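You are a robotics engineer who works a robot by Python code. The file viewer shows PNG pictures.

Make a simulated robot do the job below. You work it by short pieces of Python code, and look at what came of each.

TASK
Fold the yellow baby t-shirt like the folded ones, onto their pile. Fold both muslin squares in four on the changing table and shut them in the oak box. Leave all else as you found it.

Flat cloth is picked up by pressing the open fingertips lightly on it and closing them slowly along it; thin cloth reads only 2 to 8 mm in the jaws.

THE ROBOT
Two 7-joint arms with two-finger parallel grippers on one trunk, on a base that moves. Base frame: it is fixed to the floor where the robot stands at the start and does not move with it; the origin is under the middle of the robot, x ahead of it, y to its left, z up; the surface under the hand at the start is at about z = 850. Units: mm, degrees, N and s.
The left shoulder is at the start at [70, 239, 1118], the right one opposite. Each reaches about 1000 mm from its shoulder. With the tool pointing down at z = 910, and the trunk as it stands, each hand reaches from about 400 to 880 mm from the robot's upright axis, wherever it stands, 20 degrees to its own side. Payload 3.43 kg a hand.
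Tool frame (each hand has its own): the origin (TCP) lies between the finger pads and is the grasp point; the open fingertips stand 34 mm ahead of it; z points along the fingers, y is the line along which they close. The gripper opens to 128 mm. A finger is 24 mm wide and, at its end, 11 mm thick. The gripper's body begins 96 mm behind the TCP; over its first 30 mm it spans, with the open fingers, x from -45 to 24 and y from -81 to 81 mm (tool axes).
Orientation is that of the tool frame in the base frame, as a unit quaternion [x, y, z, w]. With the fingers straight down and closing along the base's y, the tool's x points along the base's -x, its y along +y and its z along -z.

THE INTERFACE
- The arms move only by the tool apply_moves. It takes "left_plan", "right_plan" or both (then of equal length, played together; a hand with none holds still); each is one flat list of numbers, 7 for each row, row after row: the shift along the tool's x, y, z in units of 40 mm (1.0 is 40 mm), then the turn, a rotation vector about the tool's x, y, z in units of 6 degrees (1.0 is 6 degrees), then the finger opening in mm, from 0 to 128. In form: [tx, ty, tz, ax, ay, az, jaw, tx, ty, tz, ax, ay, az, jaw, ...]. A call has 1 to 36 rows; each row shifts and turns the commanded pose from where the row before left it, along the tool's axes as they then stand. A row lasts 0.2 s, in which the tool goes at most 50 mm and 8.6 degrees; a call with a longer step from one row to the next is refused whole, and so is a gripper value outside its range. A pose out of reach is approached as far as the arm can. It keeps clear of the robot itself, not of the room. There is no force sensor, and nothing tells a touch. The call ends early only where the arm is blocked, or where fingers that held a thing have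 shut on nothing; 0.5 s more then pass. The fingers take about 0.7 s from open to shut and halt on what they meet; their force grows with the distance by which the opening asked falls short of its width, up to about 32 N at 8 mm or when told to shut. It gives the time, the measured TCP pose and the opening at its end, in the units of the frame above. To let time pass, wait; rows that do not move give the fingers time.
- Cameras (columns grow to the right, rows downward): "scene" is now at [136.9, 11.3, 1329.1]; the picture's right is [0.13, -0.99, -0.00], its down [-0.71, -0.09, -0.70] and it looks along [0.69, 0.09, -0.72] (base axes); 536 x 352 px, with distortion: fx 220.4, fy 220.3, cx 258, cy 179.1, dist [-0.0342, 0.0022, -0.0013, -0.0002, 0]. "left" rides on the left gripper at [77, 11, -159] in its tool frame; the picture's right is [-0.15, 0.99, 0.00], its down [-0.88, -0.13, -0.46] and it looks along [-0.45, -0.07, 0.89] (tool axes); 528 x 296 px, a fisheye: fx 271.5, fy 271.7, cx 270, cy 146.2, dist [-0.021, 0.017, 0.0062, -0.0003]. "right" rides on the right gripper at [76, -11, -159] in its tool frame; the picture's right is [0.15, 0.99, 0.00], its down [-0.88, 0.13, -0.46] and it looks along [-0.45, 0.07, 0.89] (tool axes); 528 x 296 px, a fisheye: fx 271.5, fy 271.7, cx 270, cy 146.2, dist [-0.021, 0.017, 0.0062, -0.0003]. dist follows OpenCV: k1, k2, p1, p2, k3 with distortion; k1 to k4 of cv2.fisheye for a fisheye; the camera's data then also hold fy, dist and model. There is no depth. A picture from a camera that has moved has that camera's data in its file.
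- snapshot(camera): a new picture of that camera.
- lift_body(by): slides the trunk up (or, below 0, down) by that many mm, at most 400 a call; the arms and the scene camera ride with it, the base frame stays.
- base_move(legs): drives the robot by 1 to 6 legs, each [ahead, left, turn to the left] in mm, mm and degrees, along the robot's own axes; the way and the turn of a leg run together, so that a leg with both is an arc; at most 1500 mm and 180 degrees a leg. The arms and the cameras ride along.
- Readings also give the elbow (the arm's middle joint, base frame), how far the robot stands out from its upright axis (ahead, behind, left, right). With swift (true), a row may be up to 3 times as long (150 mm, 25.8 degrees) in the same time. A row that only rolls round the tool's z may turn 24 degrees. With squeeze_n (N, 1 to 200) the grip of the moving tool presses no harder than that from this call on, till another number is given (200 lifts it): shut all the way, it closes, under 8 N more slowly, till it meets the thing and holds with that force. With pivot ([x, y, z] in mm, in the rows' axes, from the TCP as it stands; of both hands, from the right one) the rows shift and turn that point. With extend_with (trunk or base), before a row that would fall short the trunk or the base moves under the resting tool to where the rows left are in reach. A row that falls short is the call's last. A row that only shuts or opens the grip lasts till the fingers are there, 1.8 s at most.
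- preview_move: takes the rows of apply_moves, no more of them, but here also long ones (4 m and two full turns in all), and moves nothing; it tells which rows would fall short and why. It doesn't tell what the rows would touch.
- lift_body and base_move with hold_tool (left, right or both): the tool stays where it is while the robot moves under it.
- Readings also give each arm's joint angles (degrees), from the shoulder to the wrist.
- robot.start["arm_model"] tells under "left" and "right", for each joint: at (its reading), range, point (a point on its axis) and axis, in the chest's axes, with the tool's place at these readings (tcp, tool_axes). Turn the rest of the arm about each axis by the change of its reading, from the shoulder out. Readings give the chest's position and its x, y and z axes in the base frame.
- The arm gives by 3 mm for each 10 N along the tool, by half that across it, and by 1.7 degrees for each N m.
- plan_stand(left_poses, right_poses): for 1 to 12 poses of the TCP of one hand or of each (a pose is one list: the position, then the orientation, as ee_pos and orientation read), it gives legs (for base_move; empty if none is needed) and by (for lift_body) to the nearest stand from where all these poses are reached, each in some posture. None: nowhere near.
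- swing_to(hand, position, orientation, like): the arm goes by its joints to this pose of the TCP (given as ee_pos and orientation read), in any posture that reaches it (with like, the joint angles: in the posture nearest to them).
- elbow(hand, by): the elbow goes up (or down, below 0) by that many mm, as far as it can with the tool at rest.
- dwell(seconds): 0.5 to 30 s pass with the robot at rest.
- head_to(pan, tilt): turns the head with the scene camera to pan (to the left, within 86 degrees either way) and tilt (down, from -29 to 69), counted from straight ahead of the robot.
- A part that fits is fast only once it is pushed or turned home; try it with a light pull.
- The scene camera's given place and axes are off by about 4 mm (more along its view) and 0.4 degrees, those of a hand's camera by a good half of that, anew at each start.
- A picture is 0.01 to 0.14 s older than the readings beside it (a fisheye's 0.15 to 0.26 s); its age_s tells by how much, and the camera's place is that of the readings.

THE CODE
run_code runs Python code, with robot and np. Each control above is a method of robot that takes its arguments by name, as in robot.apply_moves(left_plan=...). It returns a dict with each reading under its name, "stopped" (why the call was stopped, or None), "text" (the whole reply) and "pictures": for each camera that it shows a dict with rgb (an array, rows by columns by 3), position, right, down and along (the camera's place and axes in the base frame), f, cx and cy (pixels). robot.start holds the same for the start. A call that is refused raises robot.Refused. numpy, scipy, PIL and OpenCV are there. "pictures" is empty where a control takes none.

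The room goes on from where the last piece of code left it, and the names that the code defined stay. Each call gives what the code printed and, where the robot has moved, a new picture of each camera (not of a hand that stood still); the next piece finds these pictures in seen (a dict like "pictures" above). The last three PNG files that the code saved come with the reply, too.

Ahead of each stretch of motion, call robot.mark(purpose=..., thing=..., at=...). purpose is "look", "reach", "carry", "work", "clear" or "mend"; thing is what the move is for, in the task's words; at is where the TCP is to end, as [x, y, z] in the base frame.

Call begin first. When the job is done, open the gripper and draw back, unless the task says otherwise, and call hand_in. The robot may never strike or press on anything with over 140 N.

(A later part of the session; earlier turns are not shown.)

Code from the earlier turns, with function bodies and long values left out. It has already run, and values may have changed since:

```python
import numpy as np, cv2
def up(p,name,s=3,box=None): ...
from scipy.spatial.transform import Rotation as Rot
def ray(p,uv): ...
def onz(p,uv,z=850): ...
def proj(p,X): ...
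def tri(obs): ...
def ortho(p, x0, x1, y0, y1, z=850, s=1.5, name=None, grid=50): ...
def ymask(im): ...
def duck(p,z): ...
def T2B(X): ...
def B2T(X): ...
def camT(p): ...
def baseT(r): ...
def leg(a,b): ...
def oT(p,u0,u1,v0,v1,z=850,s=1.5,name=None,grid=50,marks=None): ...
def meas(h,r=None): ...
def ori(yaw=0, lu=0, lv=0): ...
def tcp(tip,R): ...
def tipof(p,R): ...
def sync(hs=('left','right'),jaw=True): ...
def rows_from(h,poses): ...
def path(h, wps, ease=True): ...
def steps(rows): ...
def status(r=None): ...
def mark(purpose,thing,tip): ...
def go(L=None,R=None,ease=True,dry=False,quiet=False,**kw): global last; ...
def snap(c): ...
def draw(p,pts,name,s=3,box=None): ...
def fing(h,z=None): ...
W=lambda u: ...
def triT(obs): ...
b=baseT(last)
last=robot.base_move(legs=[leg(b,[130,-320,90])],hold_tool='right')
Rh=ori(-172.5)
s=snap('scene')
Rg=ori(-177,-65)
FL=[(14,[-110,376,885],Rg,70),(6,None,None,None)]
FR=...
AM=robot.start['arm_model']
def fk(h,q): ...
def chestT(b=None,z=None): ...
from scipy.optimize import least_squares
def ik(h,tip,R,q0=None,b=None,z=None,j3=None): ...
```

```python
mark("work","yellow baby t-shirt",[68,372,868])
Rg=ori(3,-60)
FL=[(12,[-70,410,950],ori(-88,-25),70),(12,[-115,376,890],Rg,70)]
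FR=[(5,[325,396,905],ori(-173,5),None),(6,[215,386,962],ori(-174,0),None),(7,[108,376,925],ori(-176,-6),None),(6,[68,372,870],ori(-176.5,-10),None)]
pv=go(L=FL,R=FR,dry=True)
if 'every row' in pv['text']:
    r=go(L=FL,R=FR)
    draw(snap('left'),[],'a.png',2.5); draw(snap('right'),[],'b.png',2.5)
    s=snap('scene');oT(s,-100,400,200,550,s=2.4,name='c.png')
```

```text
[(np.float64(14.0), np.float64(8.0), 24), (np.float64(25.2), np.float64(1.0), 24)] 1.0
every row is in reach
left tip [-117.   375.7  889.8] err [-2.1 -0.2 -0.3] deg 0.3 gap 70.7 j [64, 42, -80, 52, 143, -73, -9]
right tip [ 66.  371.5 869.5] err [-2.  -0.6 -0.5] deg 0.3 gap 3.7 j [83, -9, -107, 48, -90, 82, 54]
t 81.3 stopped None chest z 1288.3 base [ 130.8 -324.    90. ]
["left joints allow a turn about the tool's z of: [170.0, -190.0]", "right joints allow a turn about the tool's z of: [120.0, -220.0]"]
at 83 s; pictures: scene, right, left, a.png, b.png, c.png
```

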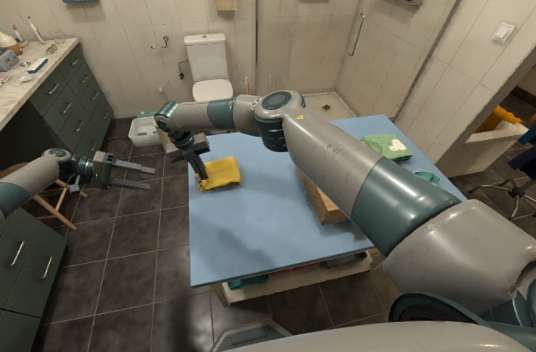

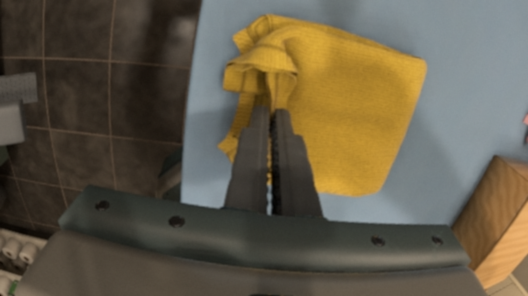

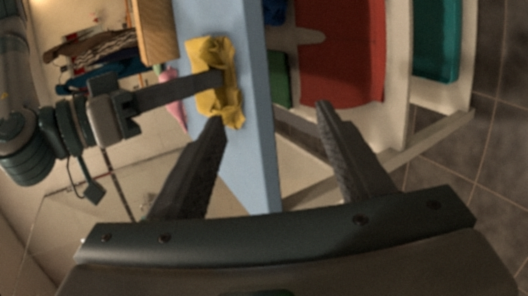

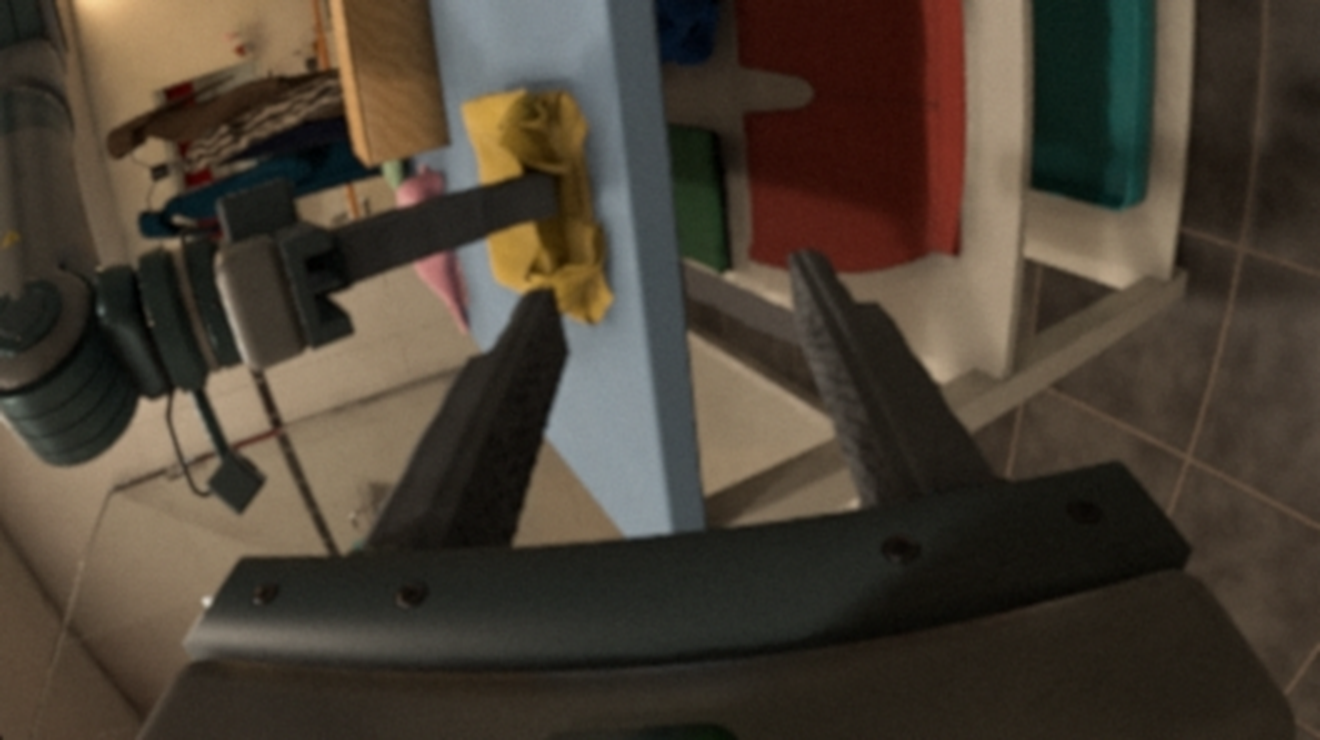

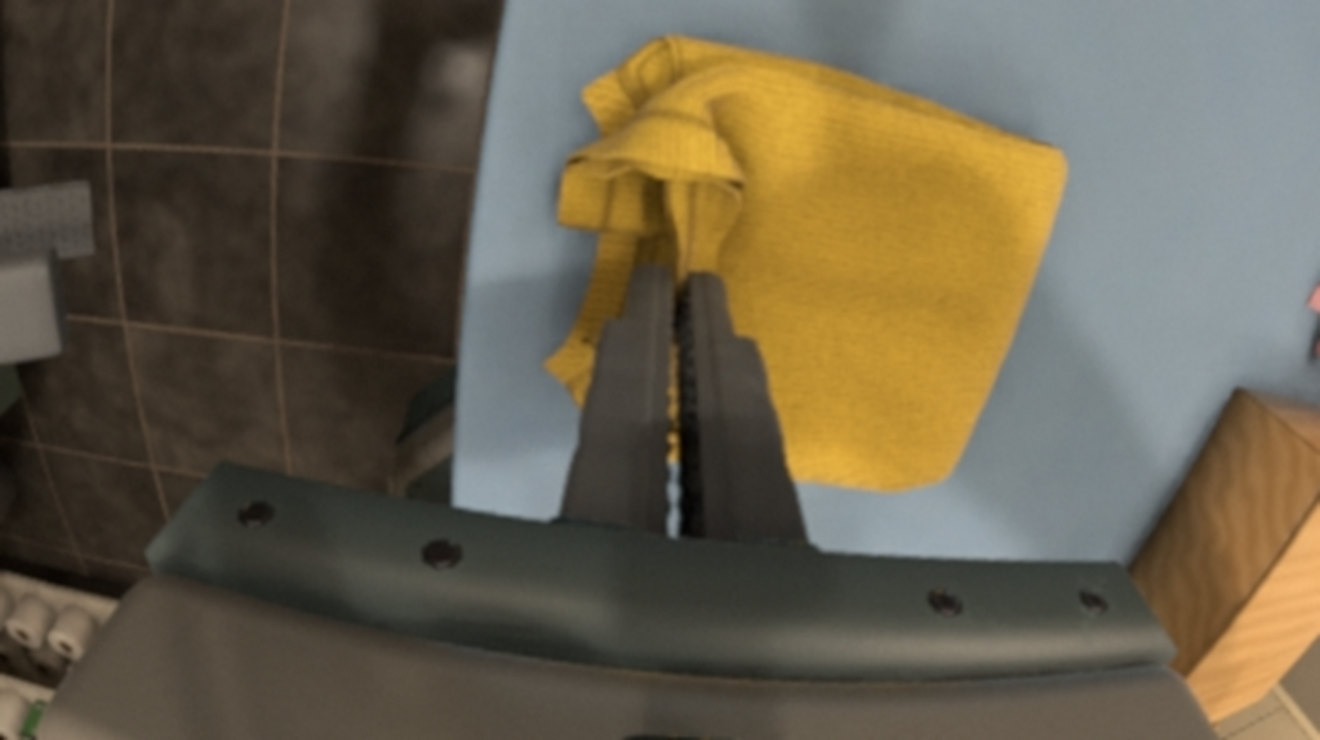

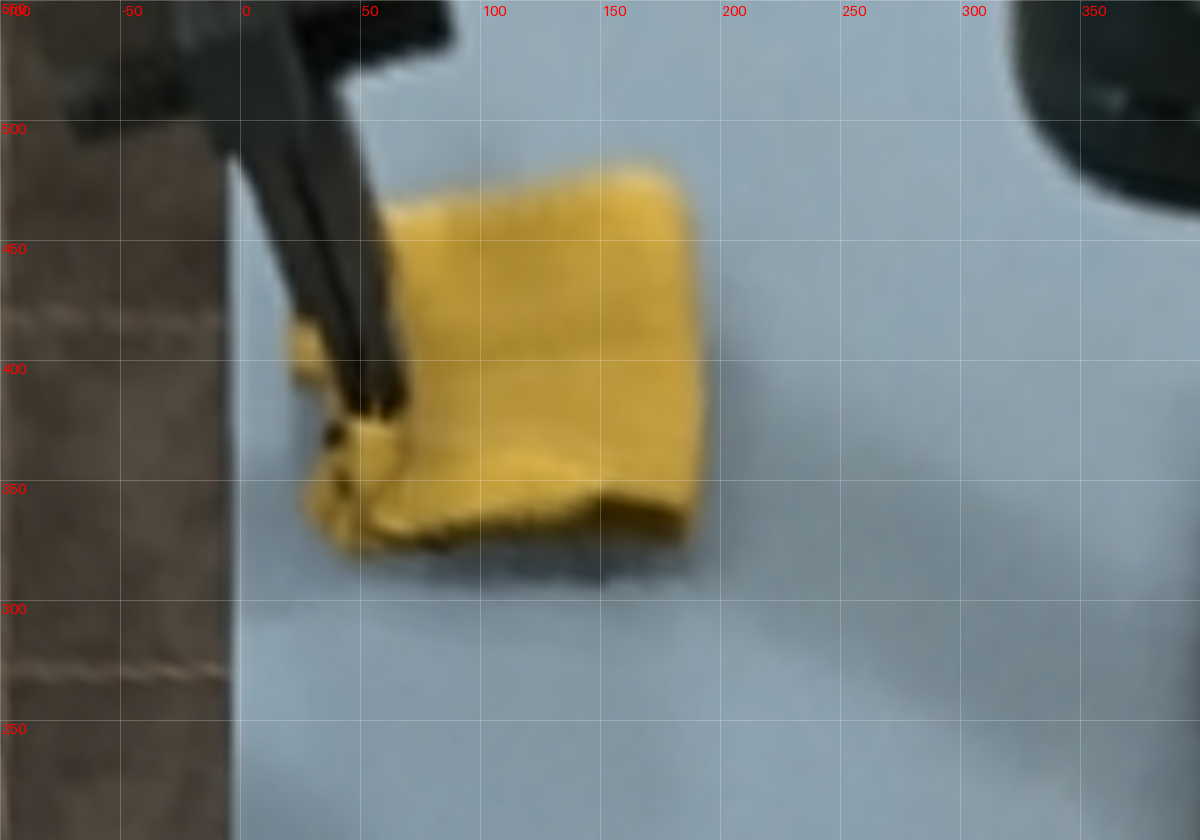

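```python
up(seen['left'],'a.png',9,(170,25,270,140))
oT(seen['right'],0,240,280,500,z=865,s=5,name='b.png',grid=25)
up(seen['scene'],'c.png',14,(180,140,255,200))
```

```text
at 83 s; pictures: a.png, b.png, c.png
```

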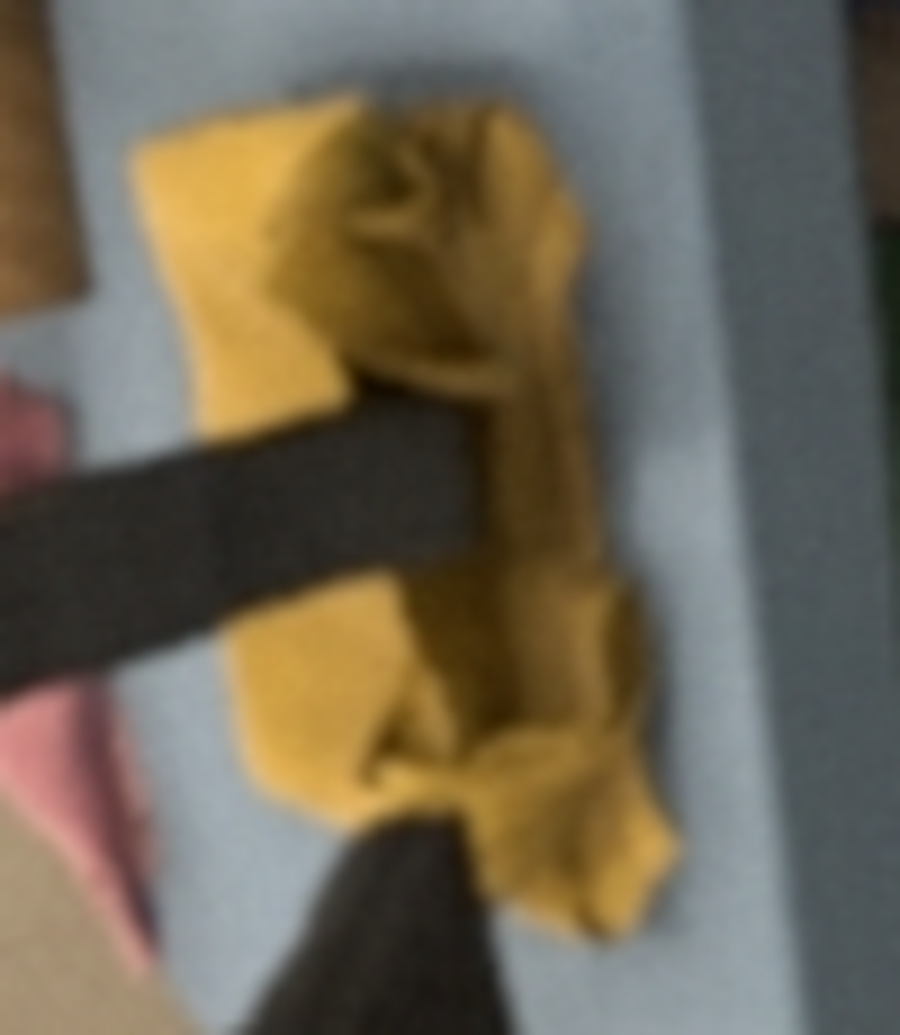

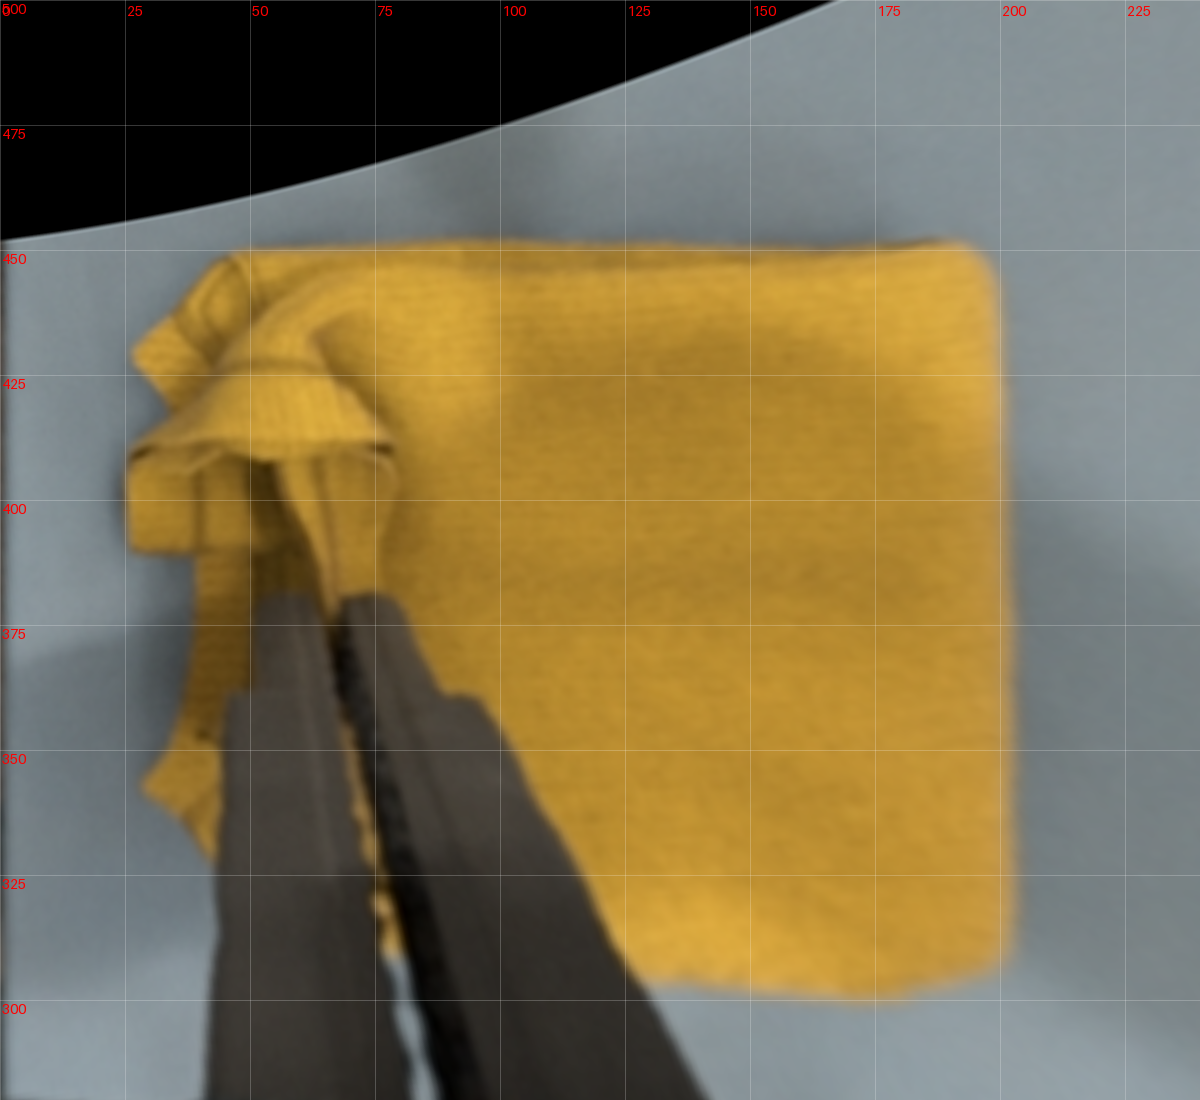

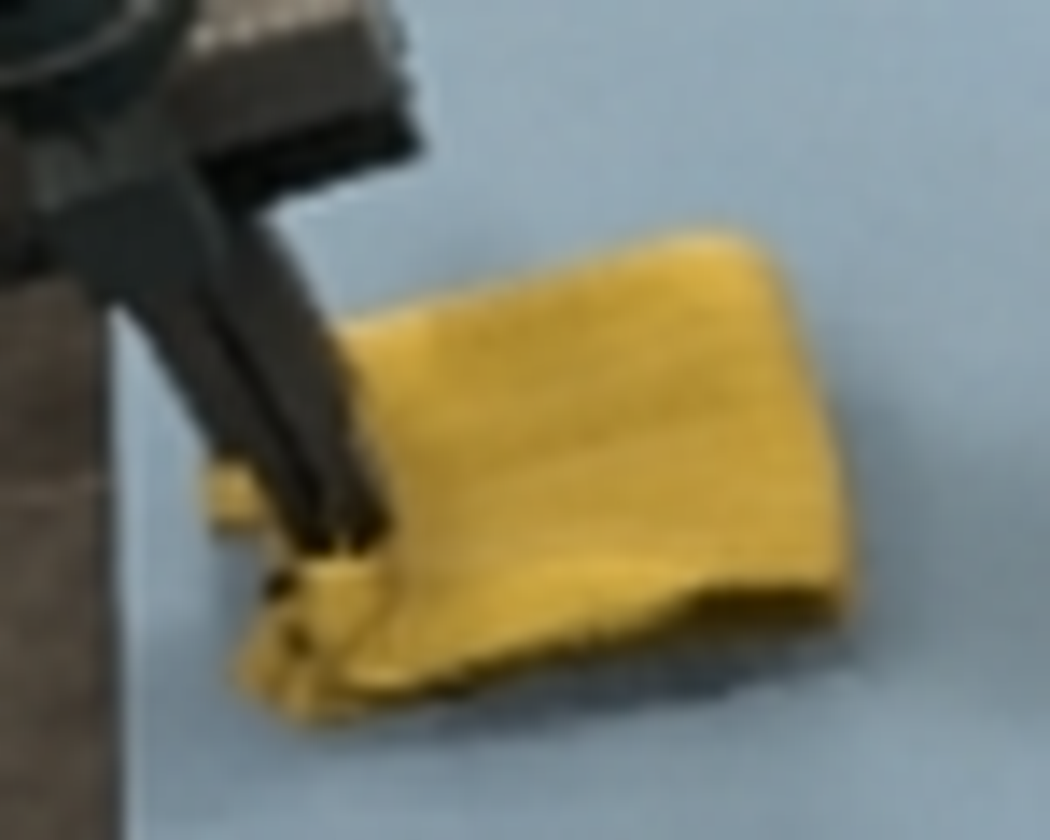

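```python
mark("clear","yellow baby t-shirt",[85,375,925])
r=go(R=[(1,[63,372,871],None,0),(3,[52,372,873],None,30),(3,[54,372,905],None,30),(3,[85,375,928],ori(-178,-4),30)])
up(snap('left'),'a.png',9,(170,25,270,140))
oT(snap('right'),-20,240,280,500,z=865,s=4.5,name='b.png',grid=25)
up(snap('scene'),'c.png',14,(180,140,255,200))
```

```text
left tip [-116.8  375.8  889.9] err [-1.9 -0.  -0.2] deg 0.3 gap 70.7 j [64, 42, -80, 52, 143, -73, -9]
right tip [ 83.8 373.6 927.9] err [-1.3 -1.6 -0.1] deg 0.4 gap 30.0 j [88, 0, -102, 60, -88, 82, 59]
t 85.1 stopped None chest z 1288.3 base [ 130.8 -324.    90. ]
["right joints allow a turn about the tool's z of: [110.0, -230.0]"]
at 85 s; pictures: scene, right, a.png, b.png, c.png
```

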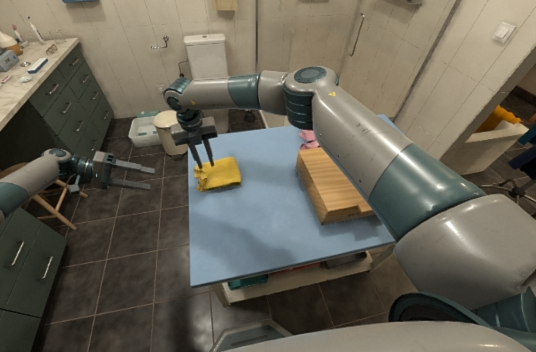

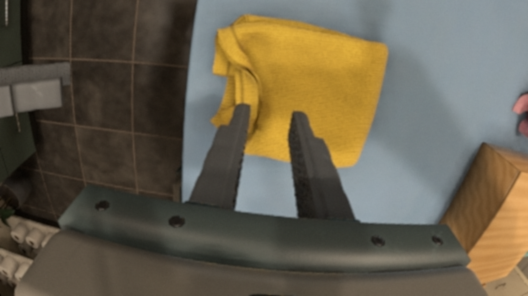

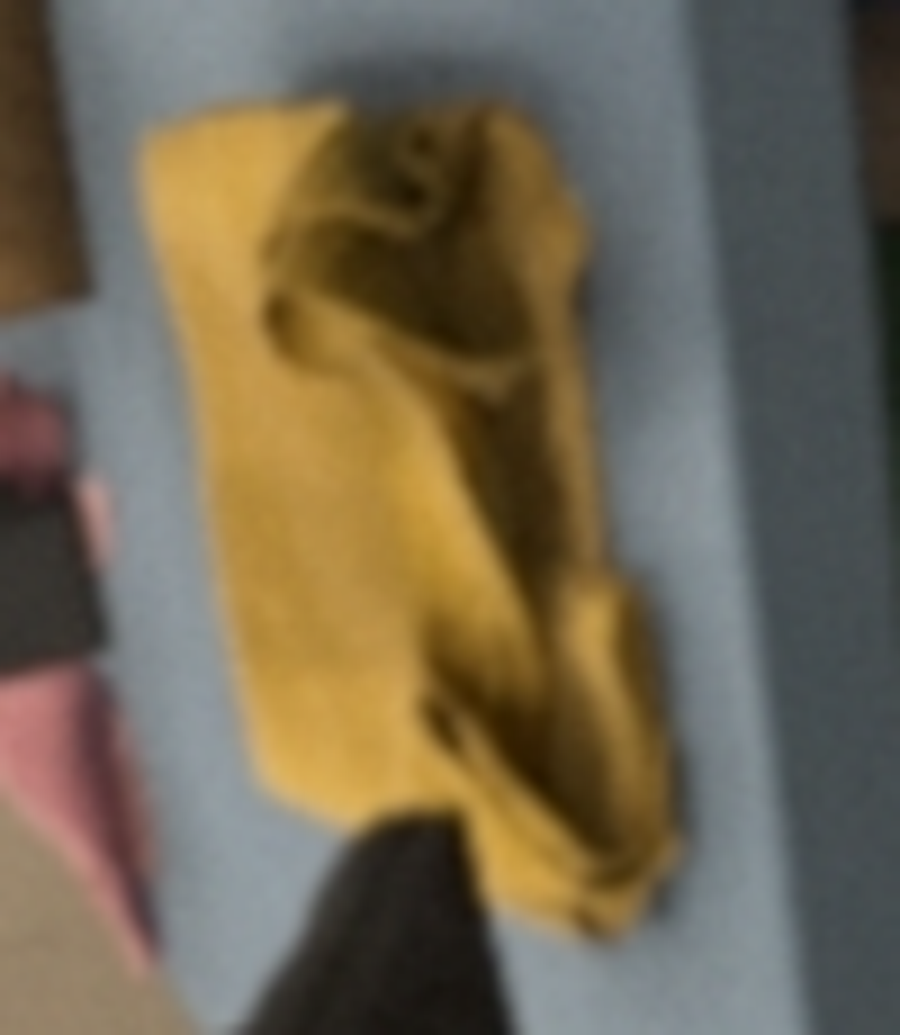

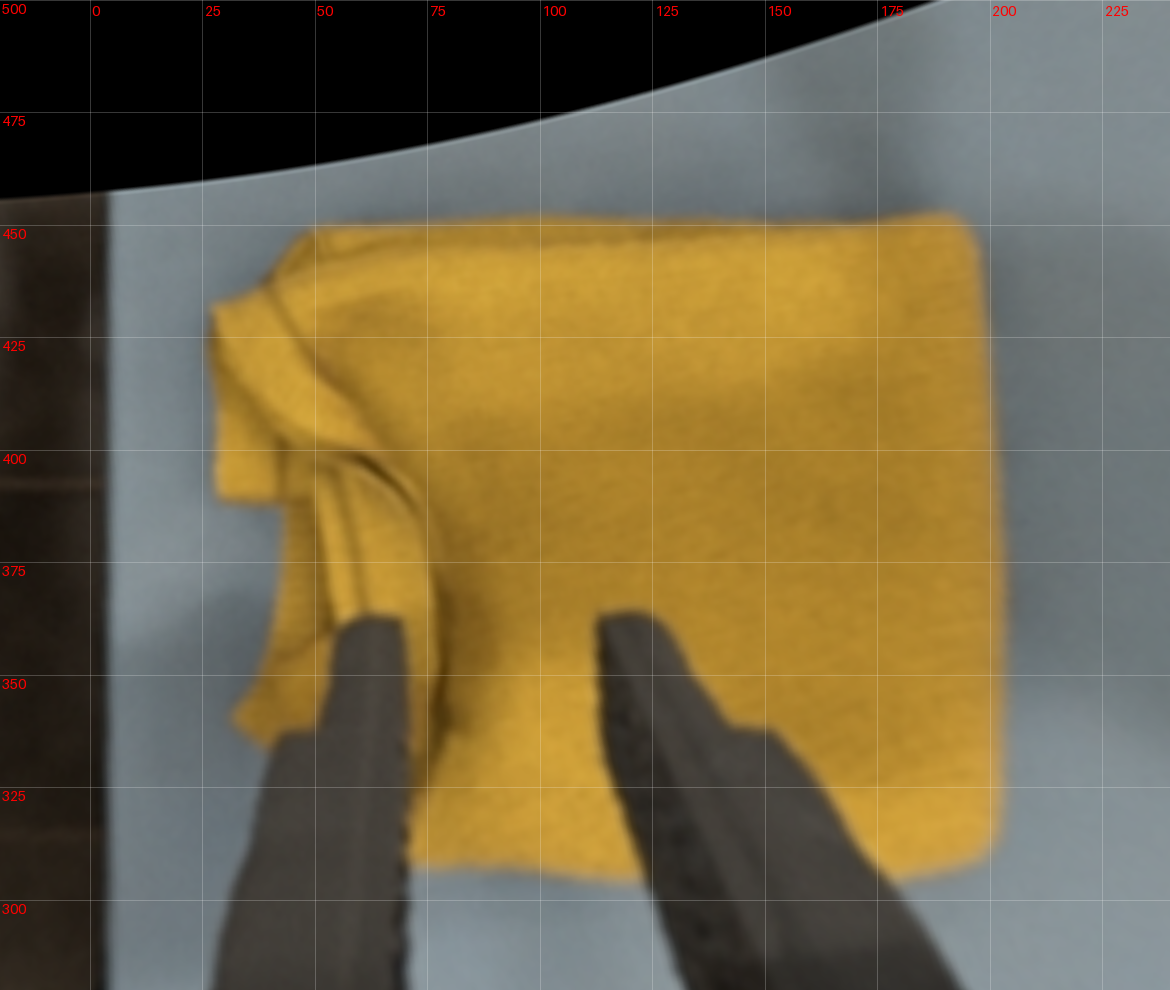

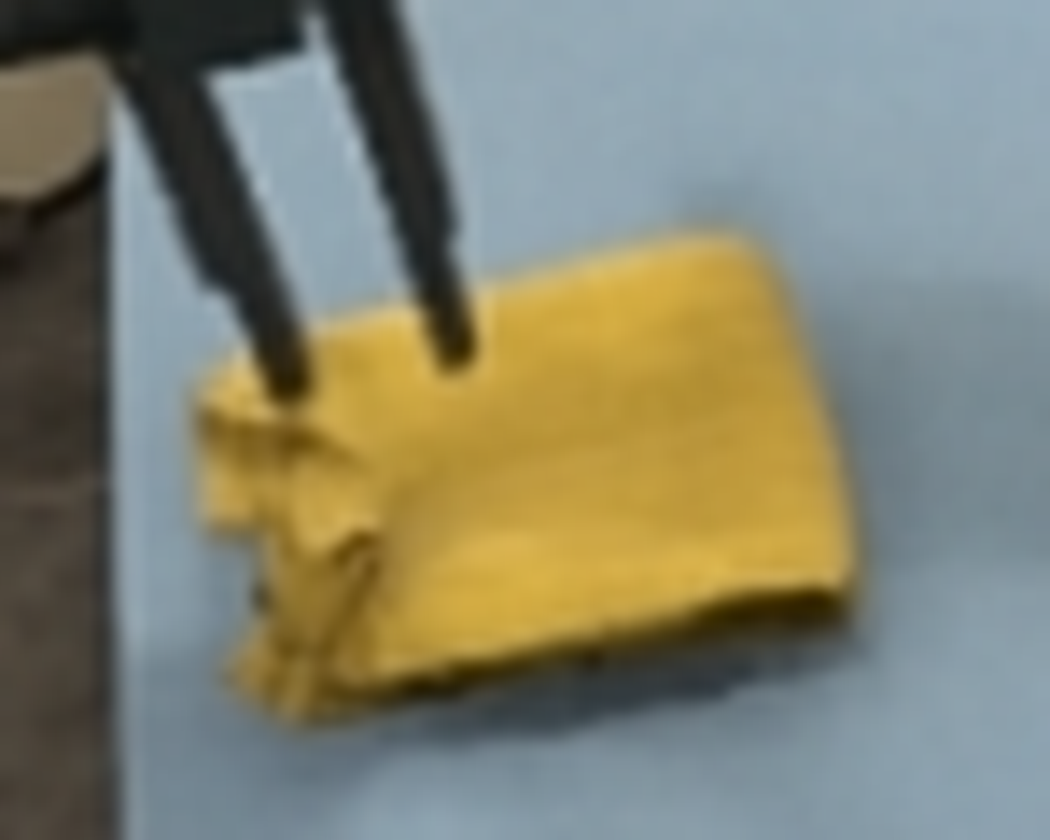

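```python
Ls=snap('left'); Ss=snap('scene')
def triP(obs):
    X,e=tri([(camT(p),uv) for p,uv in obs]); return X.round(1),e
print(triP([(Ls,(170+268/9-.5,25+310/9-.5)),(Ss,(180+355/14-.5,140+535/14-.5))]))
print('fold corner near',triP([(Ls,(170+145/9-.5,25+140/9-.5)),(Ss,(180+845/14-.5,140+585/14-.5))]))
print('bulge near',triP([(Ls,(170+200/9-.5,25+108/9-.5)),(Ss,(180+715/14-.5,140+590/14-.5))]))
print('collar tip near',triP([(Ls,(170+585/9-.5,25+225/9-.5)),(Ss,(180+228/14-.5,140+675/14-.5))]))
```

```text
(array([ 66.1, 341.9, 891.2]), [array([-1.1,  1.9]), array([0.1, 0.8])])
fold corner near (array([187.1, 315.1, 877.4]), [array([ 0. , -0.1]), array([-0., -0.])])
bulge near (array([153.4, 314. , 877.2]), [array([-1.6,  2.6]), array([0. , 1.4])])
collar tip near (array([ 26. , 333.7, 855.1]), [array([-0.9,  1.4]), array([-0. ,  0.6])])
at 85 s; pictures: none, as the robot has not moved
```

```python
mark("work","yellow baby t-shirt",[46,358,861])
r=go(R=[(11,[96,358,905],ori(-90),30),(2,[92,358,892],None,None),(3,[70,358,886],None,None),(3,[52,358,871],None,None),(3,[46,358,861],None,None),(1,None,None,None),(3,[56,360,895],None,None),(4,[135,372,912],None,50)])
up(snap('left'),'a.png',9,(170,25,270,140))
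oT(snap('right'),-20,240,280,500,z=865,s=4.5,name='b.png',grid=25)
up(snap('scene'),'c.png',14,(180,140,255,200))
```

```text
left tip [-117.4  375.8  889.6] err [-2.5 -0.  -0.5] deg 0.3 gap 70.7 j [63, 42, -80, 51, 143, -73, -10]
right tip [133.2 371.4 911.7] err [-2.  -0.7 -0.3] deg 0.4 gap 49.6 j [86, 9, -102, 69, -89, 77, -30]
t 91.5 stopped None chest z 1290.8 base [ 130.8 -324.    90. ]
["right joints allow a turn about the tool's z of: [200.0, -140.0]"]
at 92 s; pictures: scene, right, a.png, b.png, c.png
```

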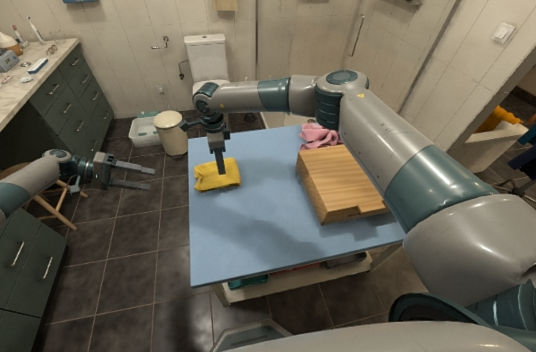

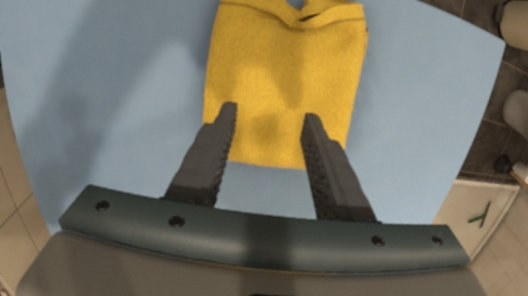

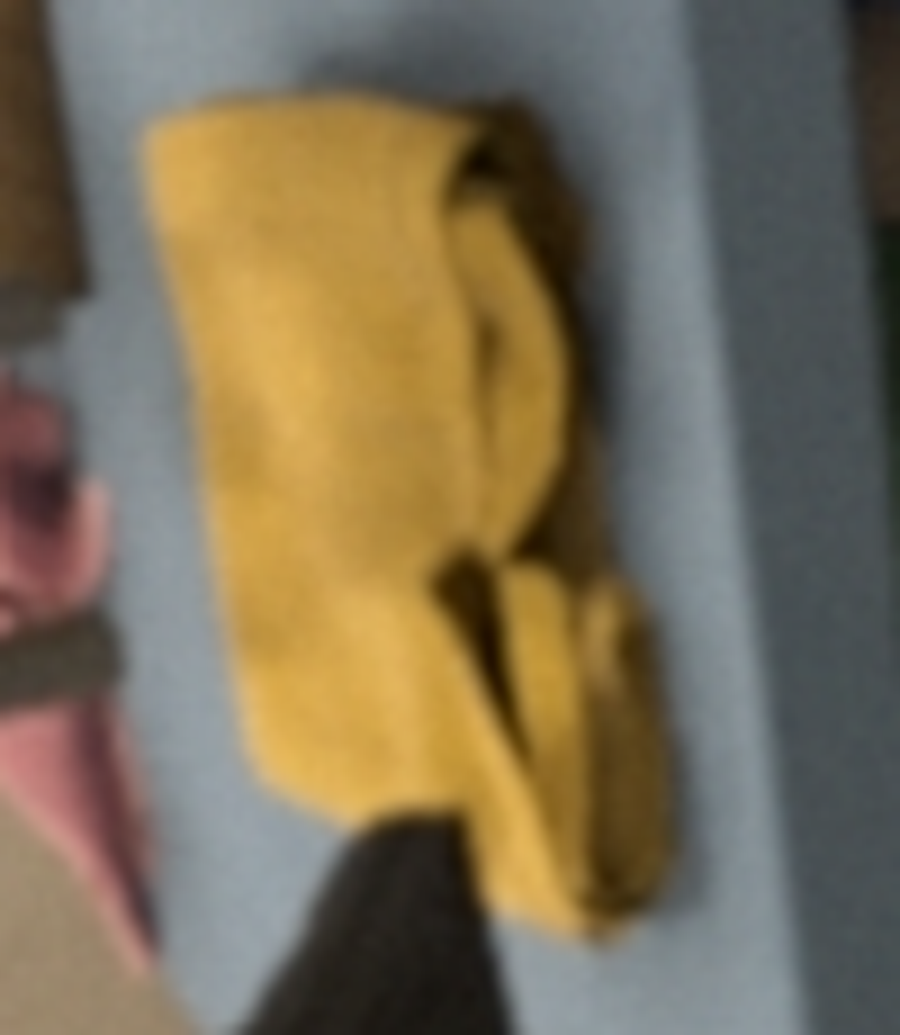

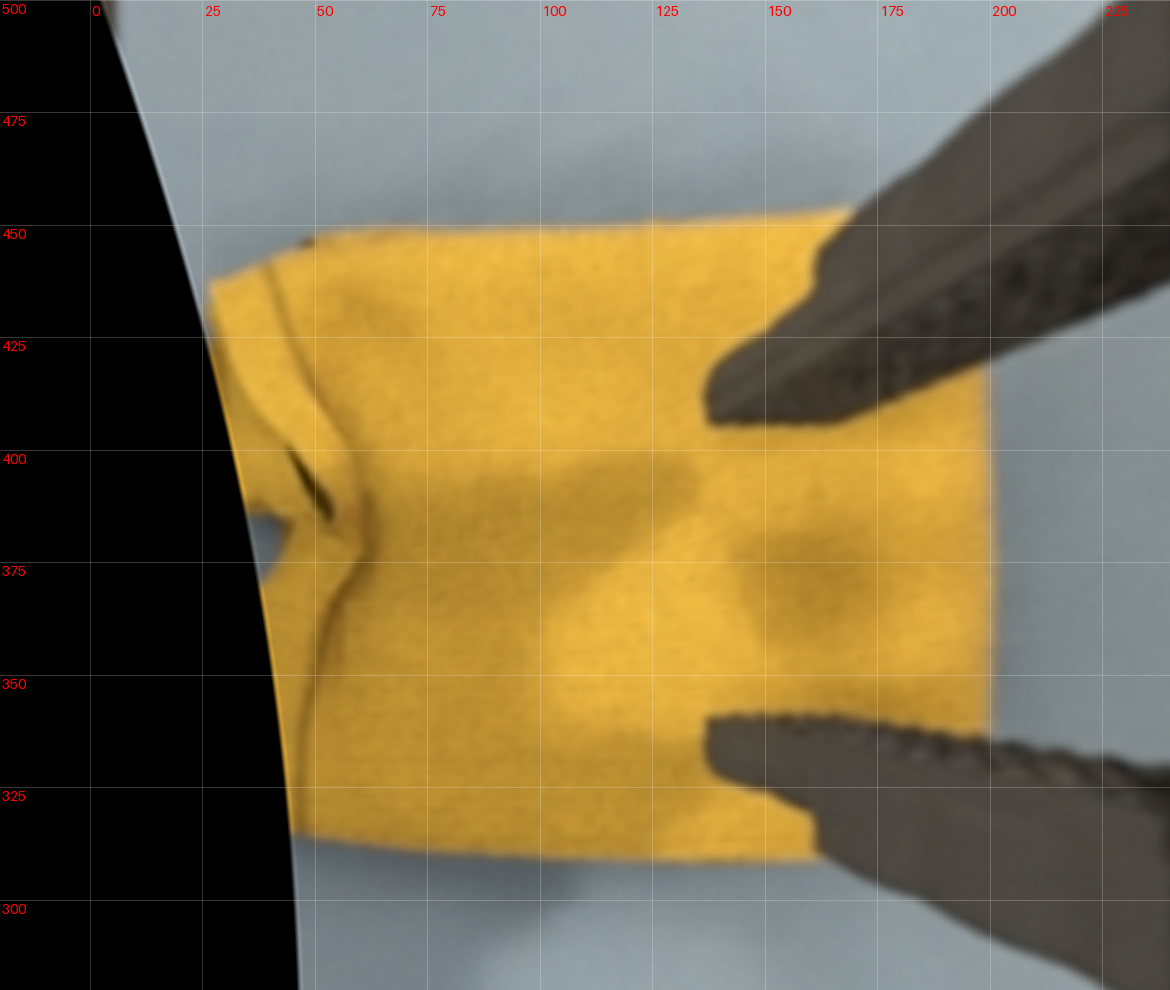

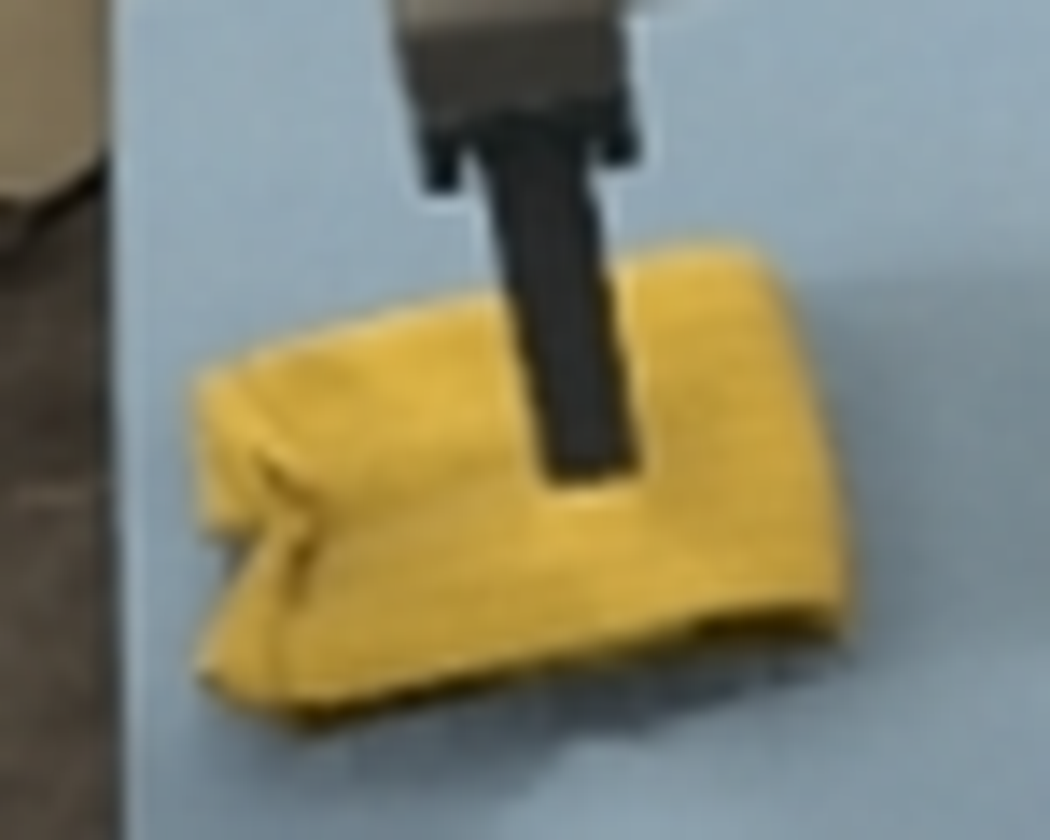

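```python
mark("work","yellow baby t-shirt",[138,381,856])
r=go(R=[(3,[180,381,892],None,94),(3,[183,381,860],None,None),(1,None,None,None),(2,[188,381,888],None,None),(3,[220,381,884],None,70),(2,[221,381,856],None,None),(8,[140,381,856],None,None)])
up(snap('left'),'a.png',4,(130,0,400,200))
oT(snap('right'),-80,180,280,500,z=865,s=4.5,name='b.png',grid=25)
oT(snap('scene'),-80,180,280,500,z=865,s=4.5,name='c.png',grid=25)
```

```text
left tip [-117.3  376.   889.4] err [-2.3  0.1 -0.7] deg 0.3 gap 70.7 j [63, 42, -80, 51, 143, -73, -10]
right tip [138.8 380.5 855.4] err [-1.4 -0.6 -0.6] deg 0.4 gap 69.6 j [82, 7, -102, 63, -92, 74, -33]
t 96.3 stopped None chest z 1290.8 base [ 130.8 -324.    90. ]
["right joints allow a turn about the tool's z of: [200.0, -130.0]"]
at 96 s; pictures: scene, right, a.png, b.png, c.png
```

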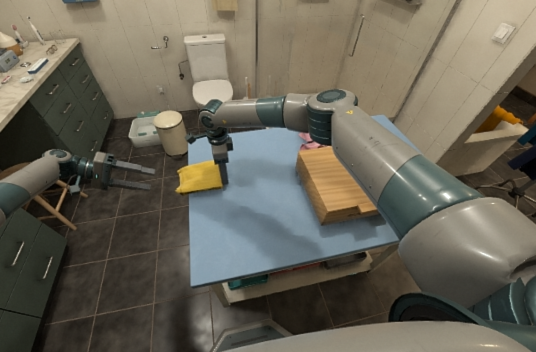

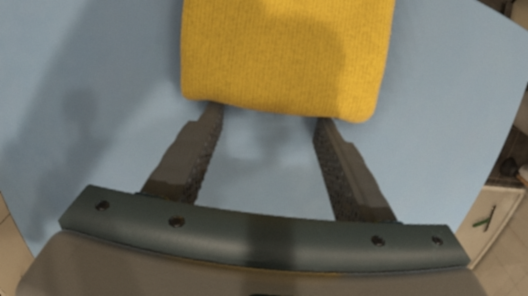

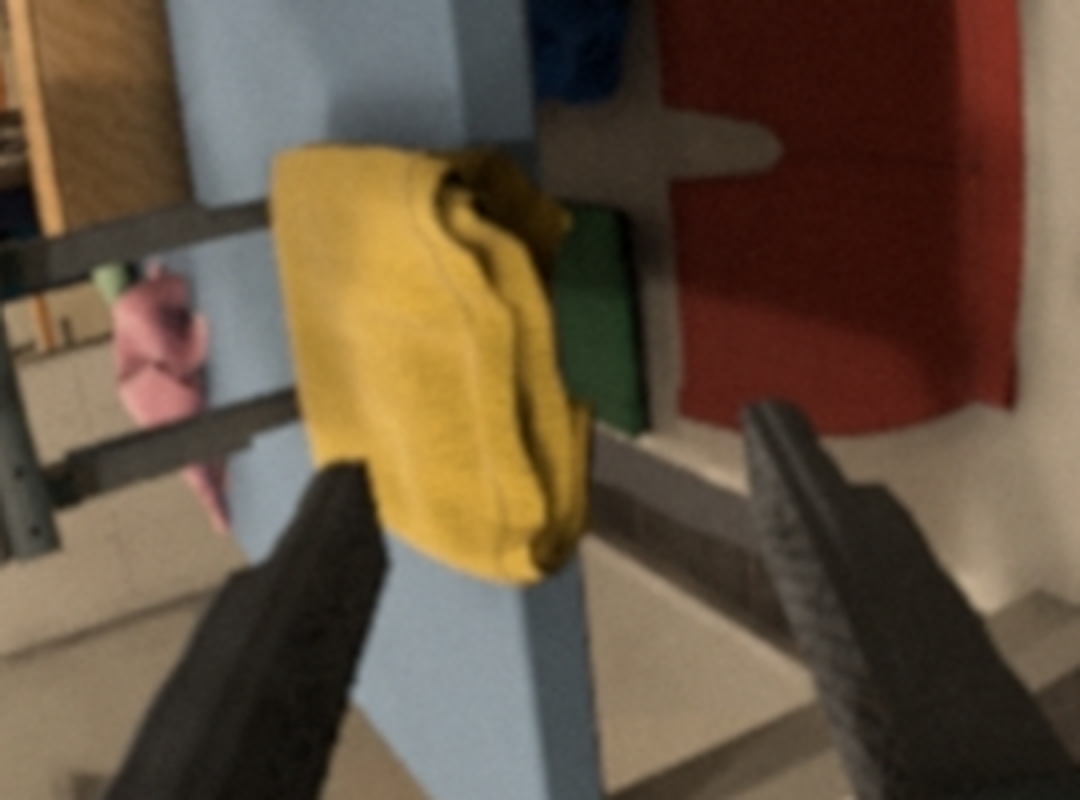

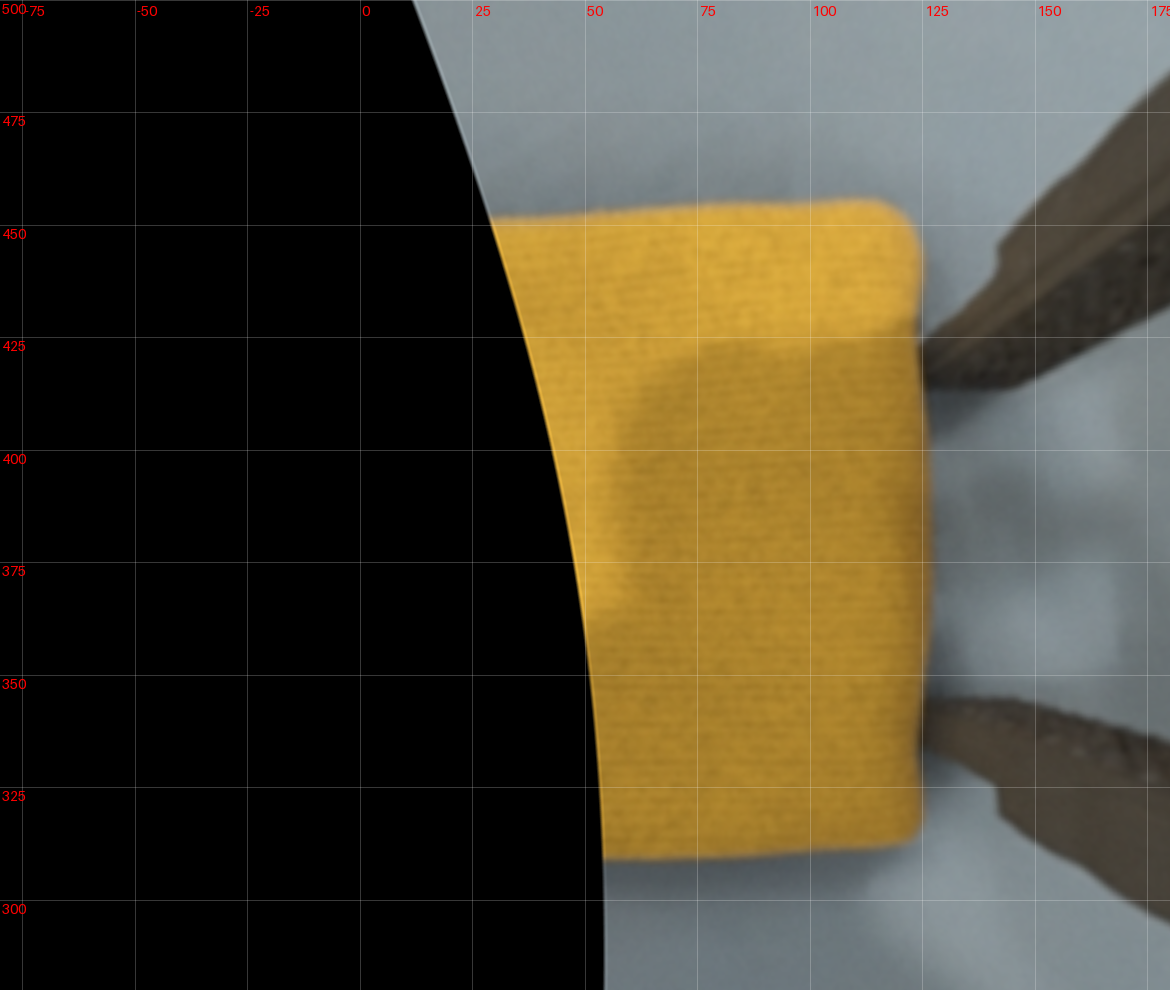

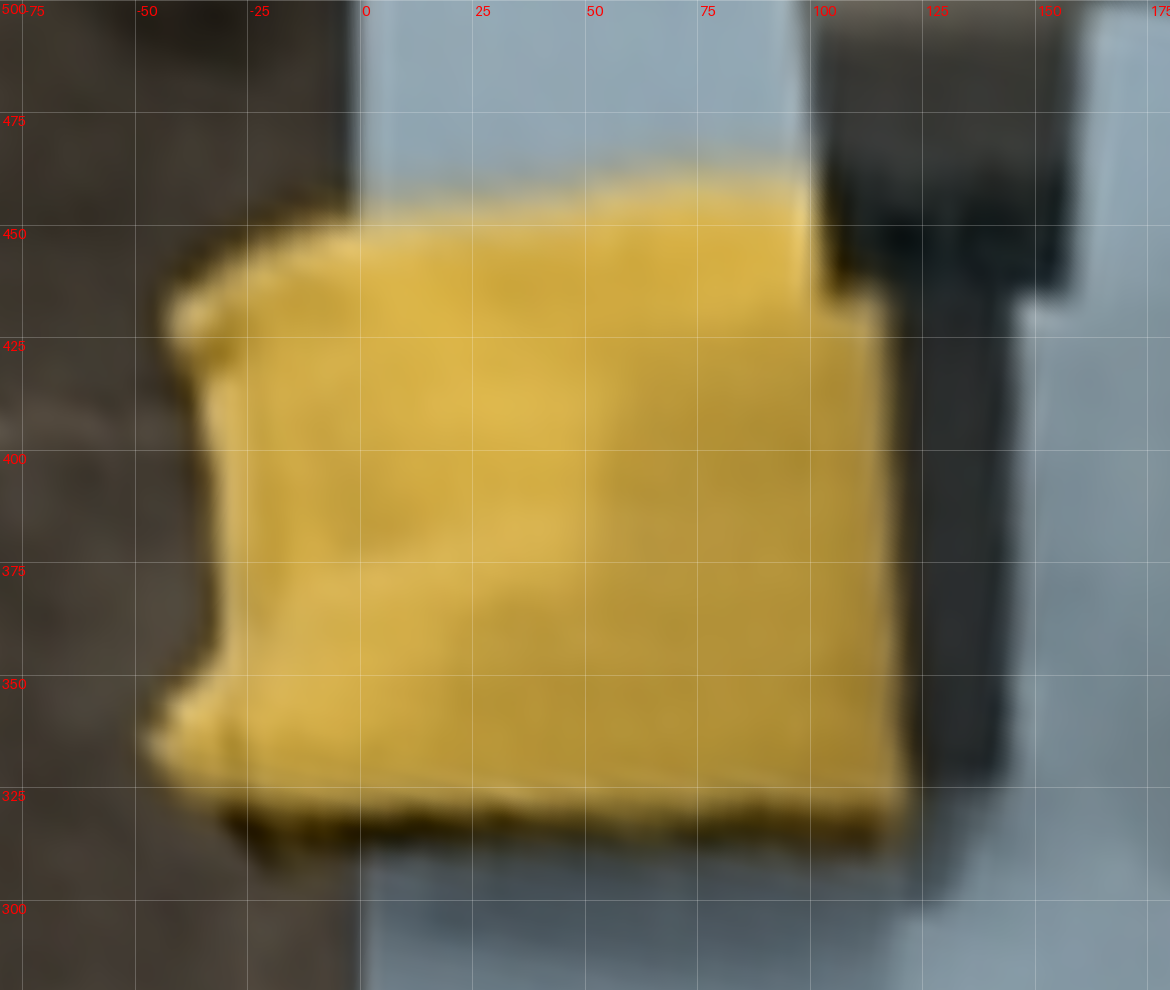

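```python
Ls=snap('left'); q=camT(Ls); print(q['position'])
def onv(p,uv,v):
    q=camT(p); d=ray(q,uv); t=(v-q['position'][1])/d[:,1]; return (q['position']+d*t[:,None]).round(1)
def onu(p,uv,u):
    q=camT(p); d=ray(q,uv); t=(u-q['position'][0])/d[:,0]; return (q['position']+d*t[:,None]).round(1)
px=lambda x,y:(130+x/4-.5,y/4-.5)
print('near collar tip',onv(Ls,px(572,215),333))
print('flap corner',onv(Ls,px(590,402),386))
print('hem near corner',onv(Ls,px(435,190),322))
print('table top edge',onz(q,[px(465,100),px(540,700)],850).round(1),'bottom',onu(Ls,[px(532,100),px(593,700)],0))
im=np.asarray(Ls['rgb']).astype(float); q2=dict(Ls); q2['rgb']=(255*(im/255)**0.6).astype(np.uint8)
up(q2,'a.png',9,(215,20,305,155))
print(ik('left',[-4,378,853],ori(1,-75)),ik('left',[-4,378,853],ori(1,-68)))
```

```text
[-288.33582809  299.20464609  979.3       ]
near collar tip [[-58.6 333.  848.4]]
flap corner [[-45.2 386.  840.6]]
hem near corner [[-55.4 322.  881.8]]
table top edge [[ -8.5 302.5 850. ]
 [-10.9 494.8 850. ]] bottom [[  0.  304.9 824.7]
 [  0.  510.9 824.1]]
([57, 27, -80, 35, 158, -76, -24], 0.0, [-277.0, 80.0, 1082.0]) ([58, 31, -80, 45, 150, -68, -17], 0.0, [-302.0, 75.0, 1097.0])
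at 96 s; pictures: a.png
```

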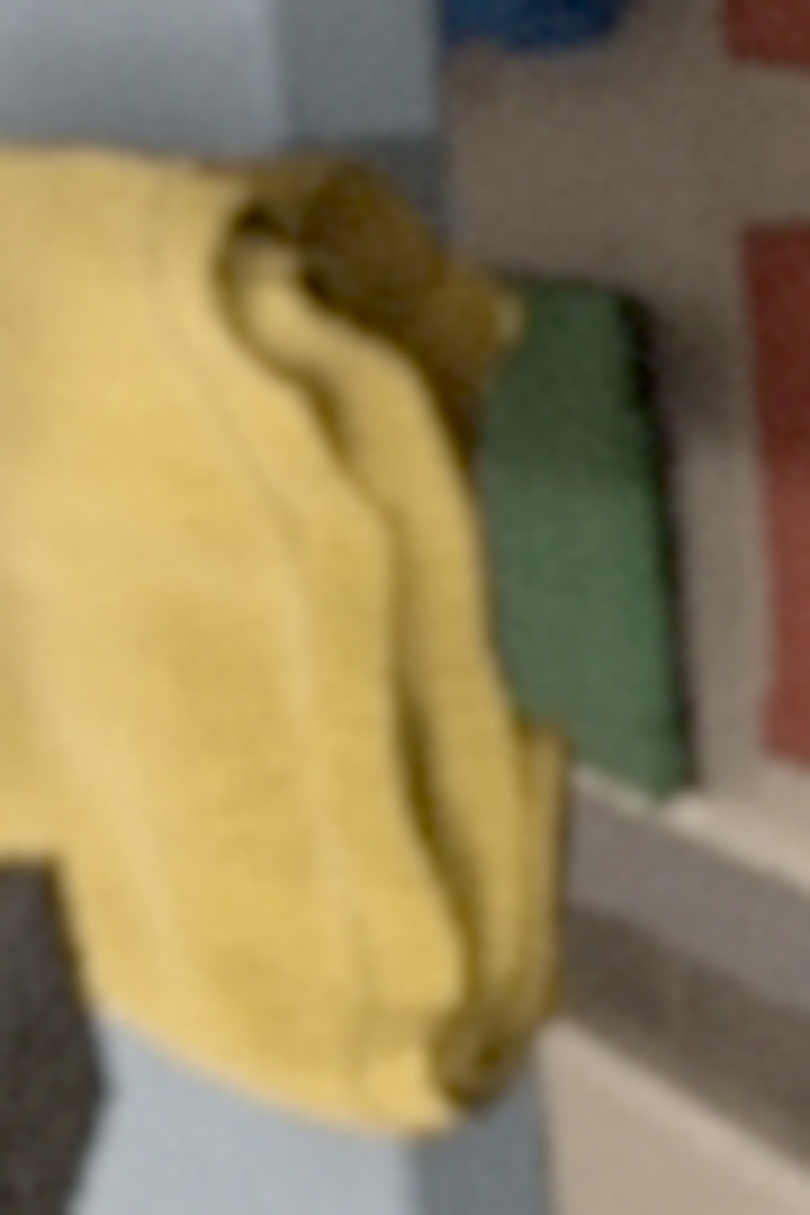

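```python
sync()
mark("reach","yellow baby t-shirt",[-6,378,852])
Rg=ori(1,-68)
r=go(L=[(3,[-80,378,858],Rg,76),(5,[-6,378,852],None,76)],R=[(2,[152,381,875],None,None),(6,[290,300,1040],None,50)])
up(snap('left'),'a.png',4,(130,0,400,200))
up(snap('scene'),'c.png',10,(130,130,250,215))
```

```text
left tip [ -5.4 378.5 851.9] err [0.7 0.4 0.1] deg 0.5 gap 74.4 j [54, 32, -69, 50, 139, -69, -11]
right tip [ 291.   300.9 1039.4] err [ 1.1  0.9 -0.6] deg 0.2 gap 49.6 j [98, 33, -98, 98, -84, 85, -26]
t 99.3 stopped None chest z 1288.8 base [ 130.8 -324.    90. ]
["left joints allow a turn about the tool's z of: [160.0, -190.0]", "right joints allow a turn about the tool's z of: [200.0, -140.0]"]
at 99 s; pictures: scene, right, left, a.png, c.png
```

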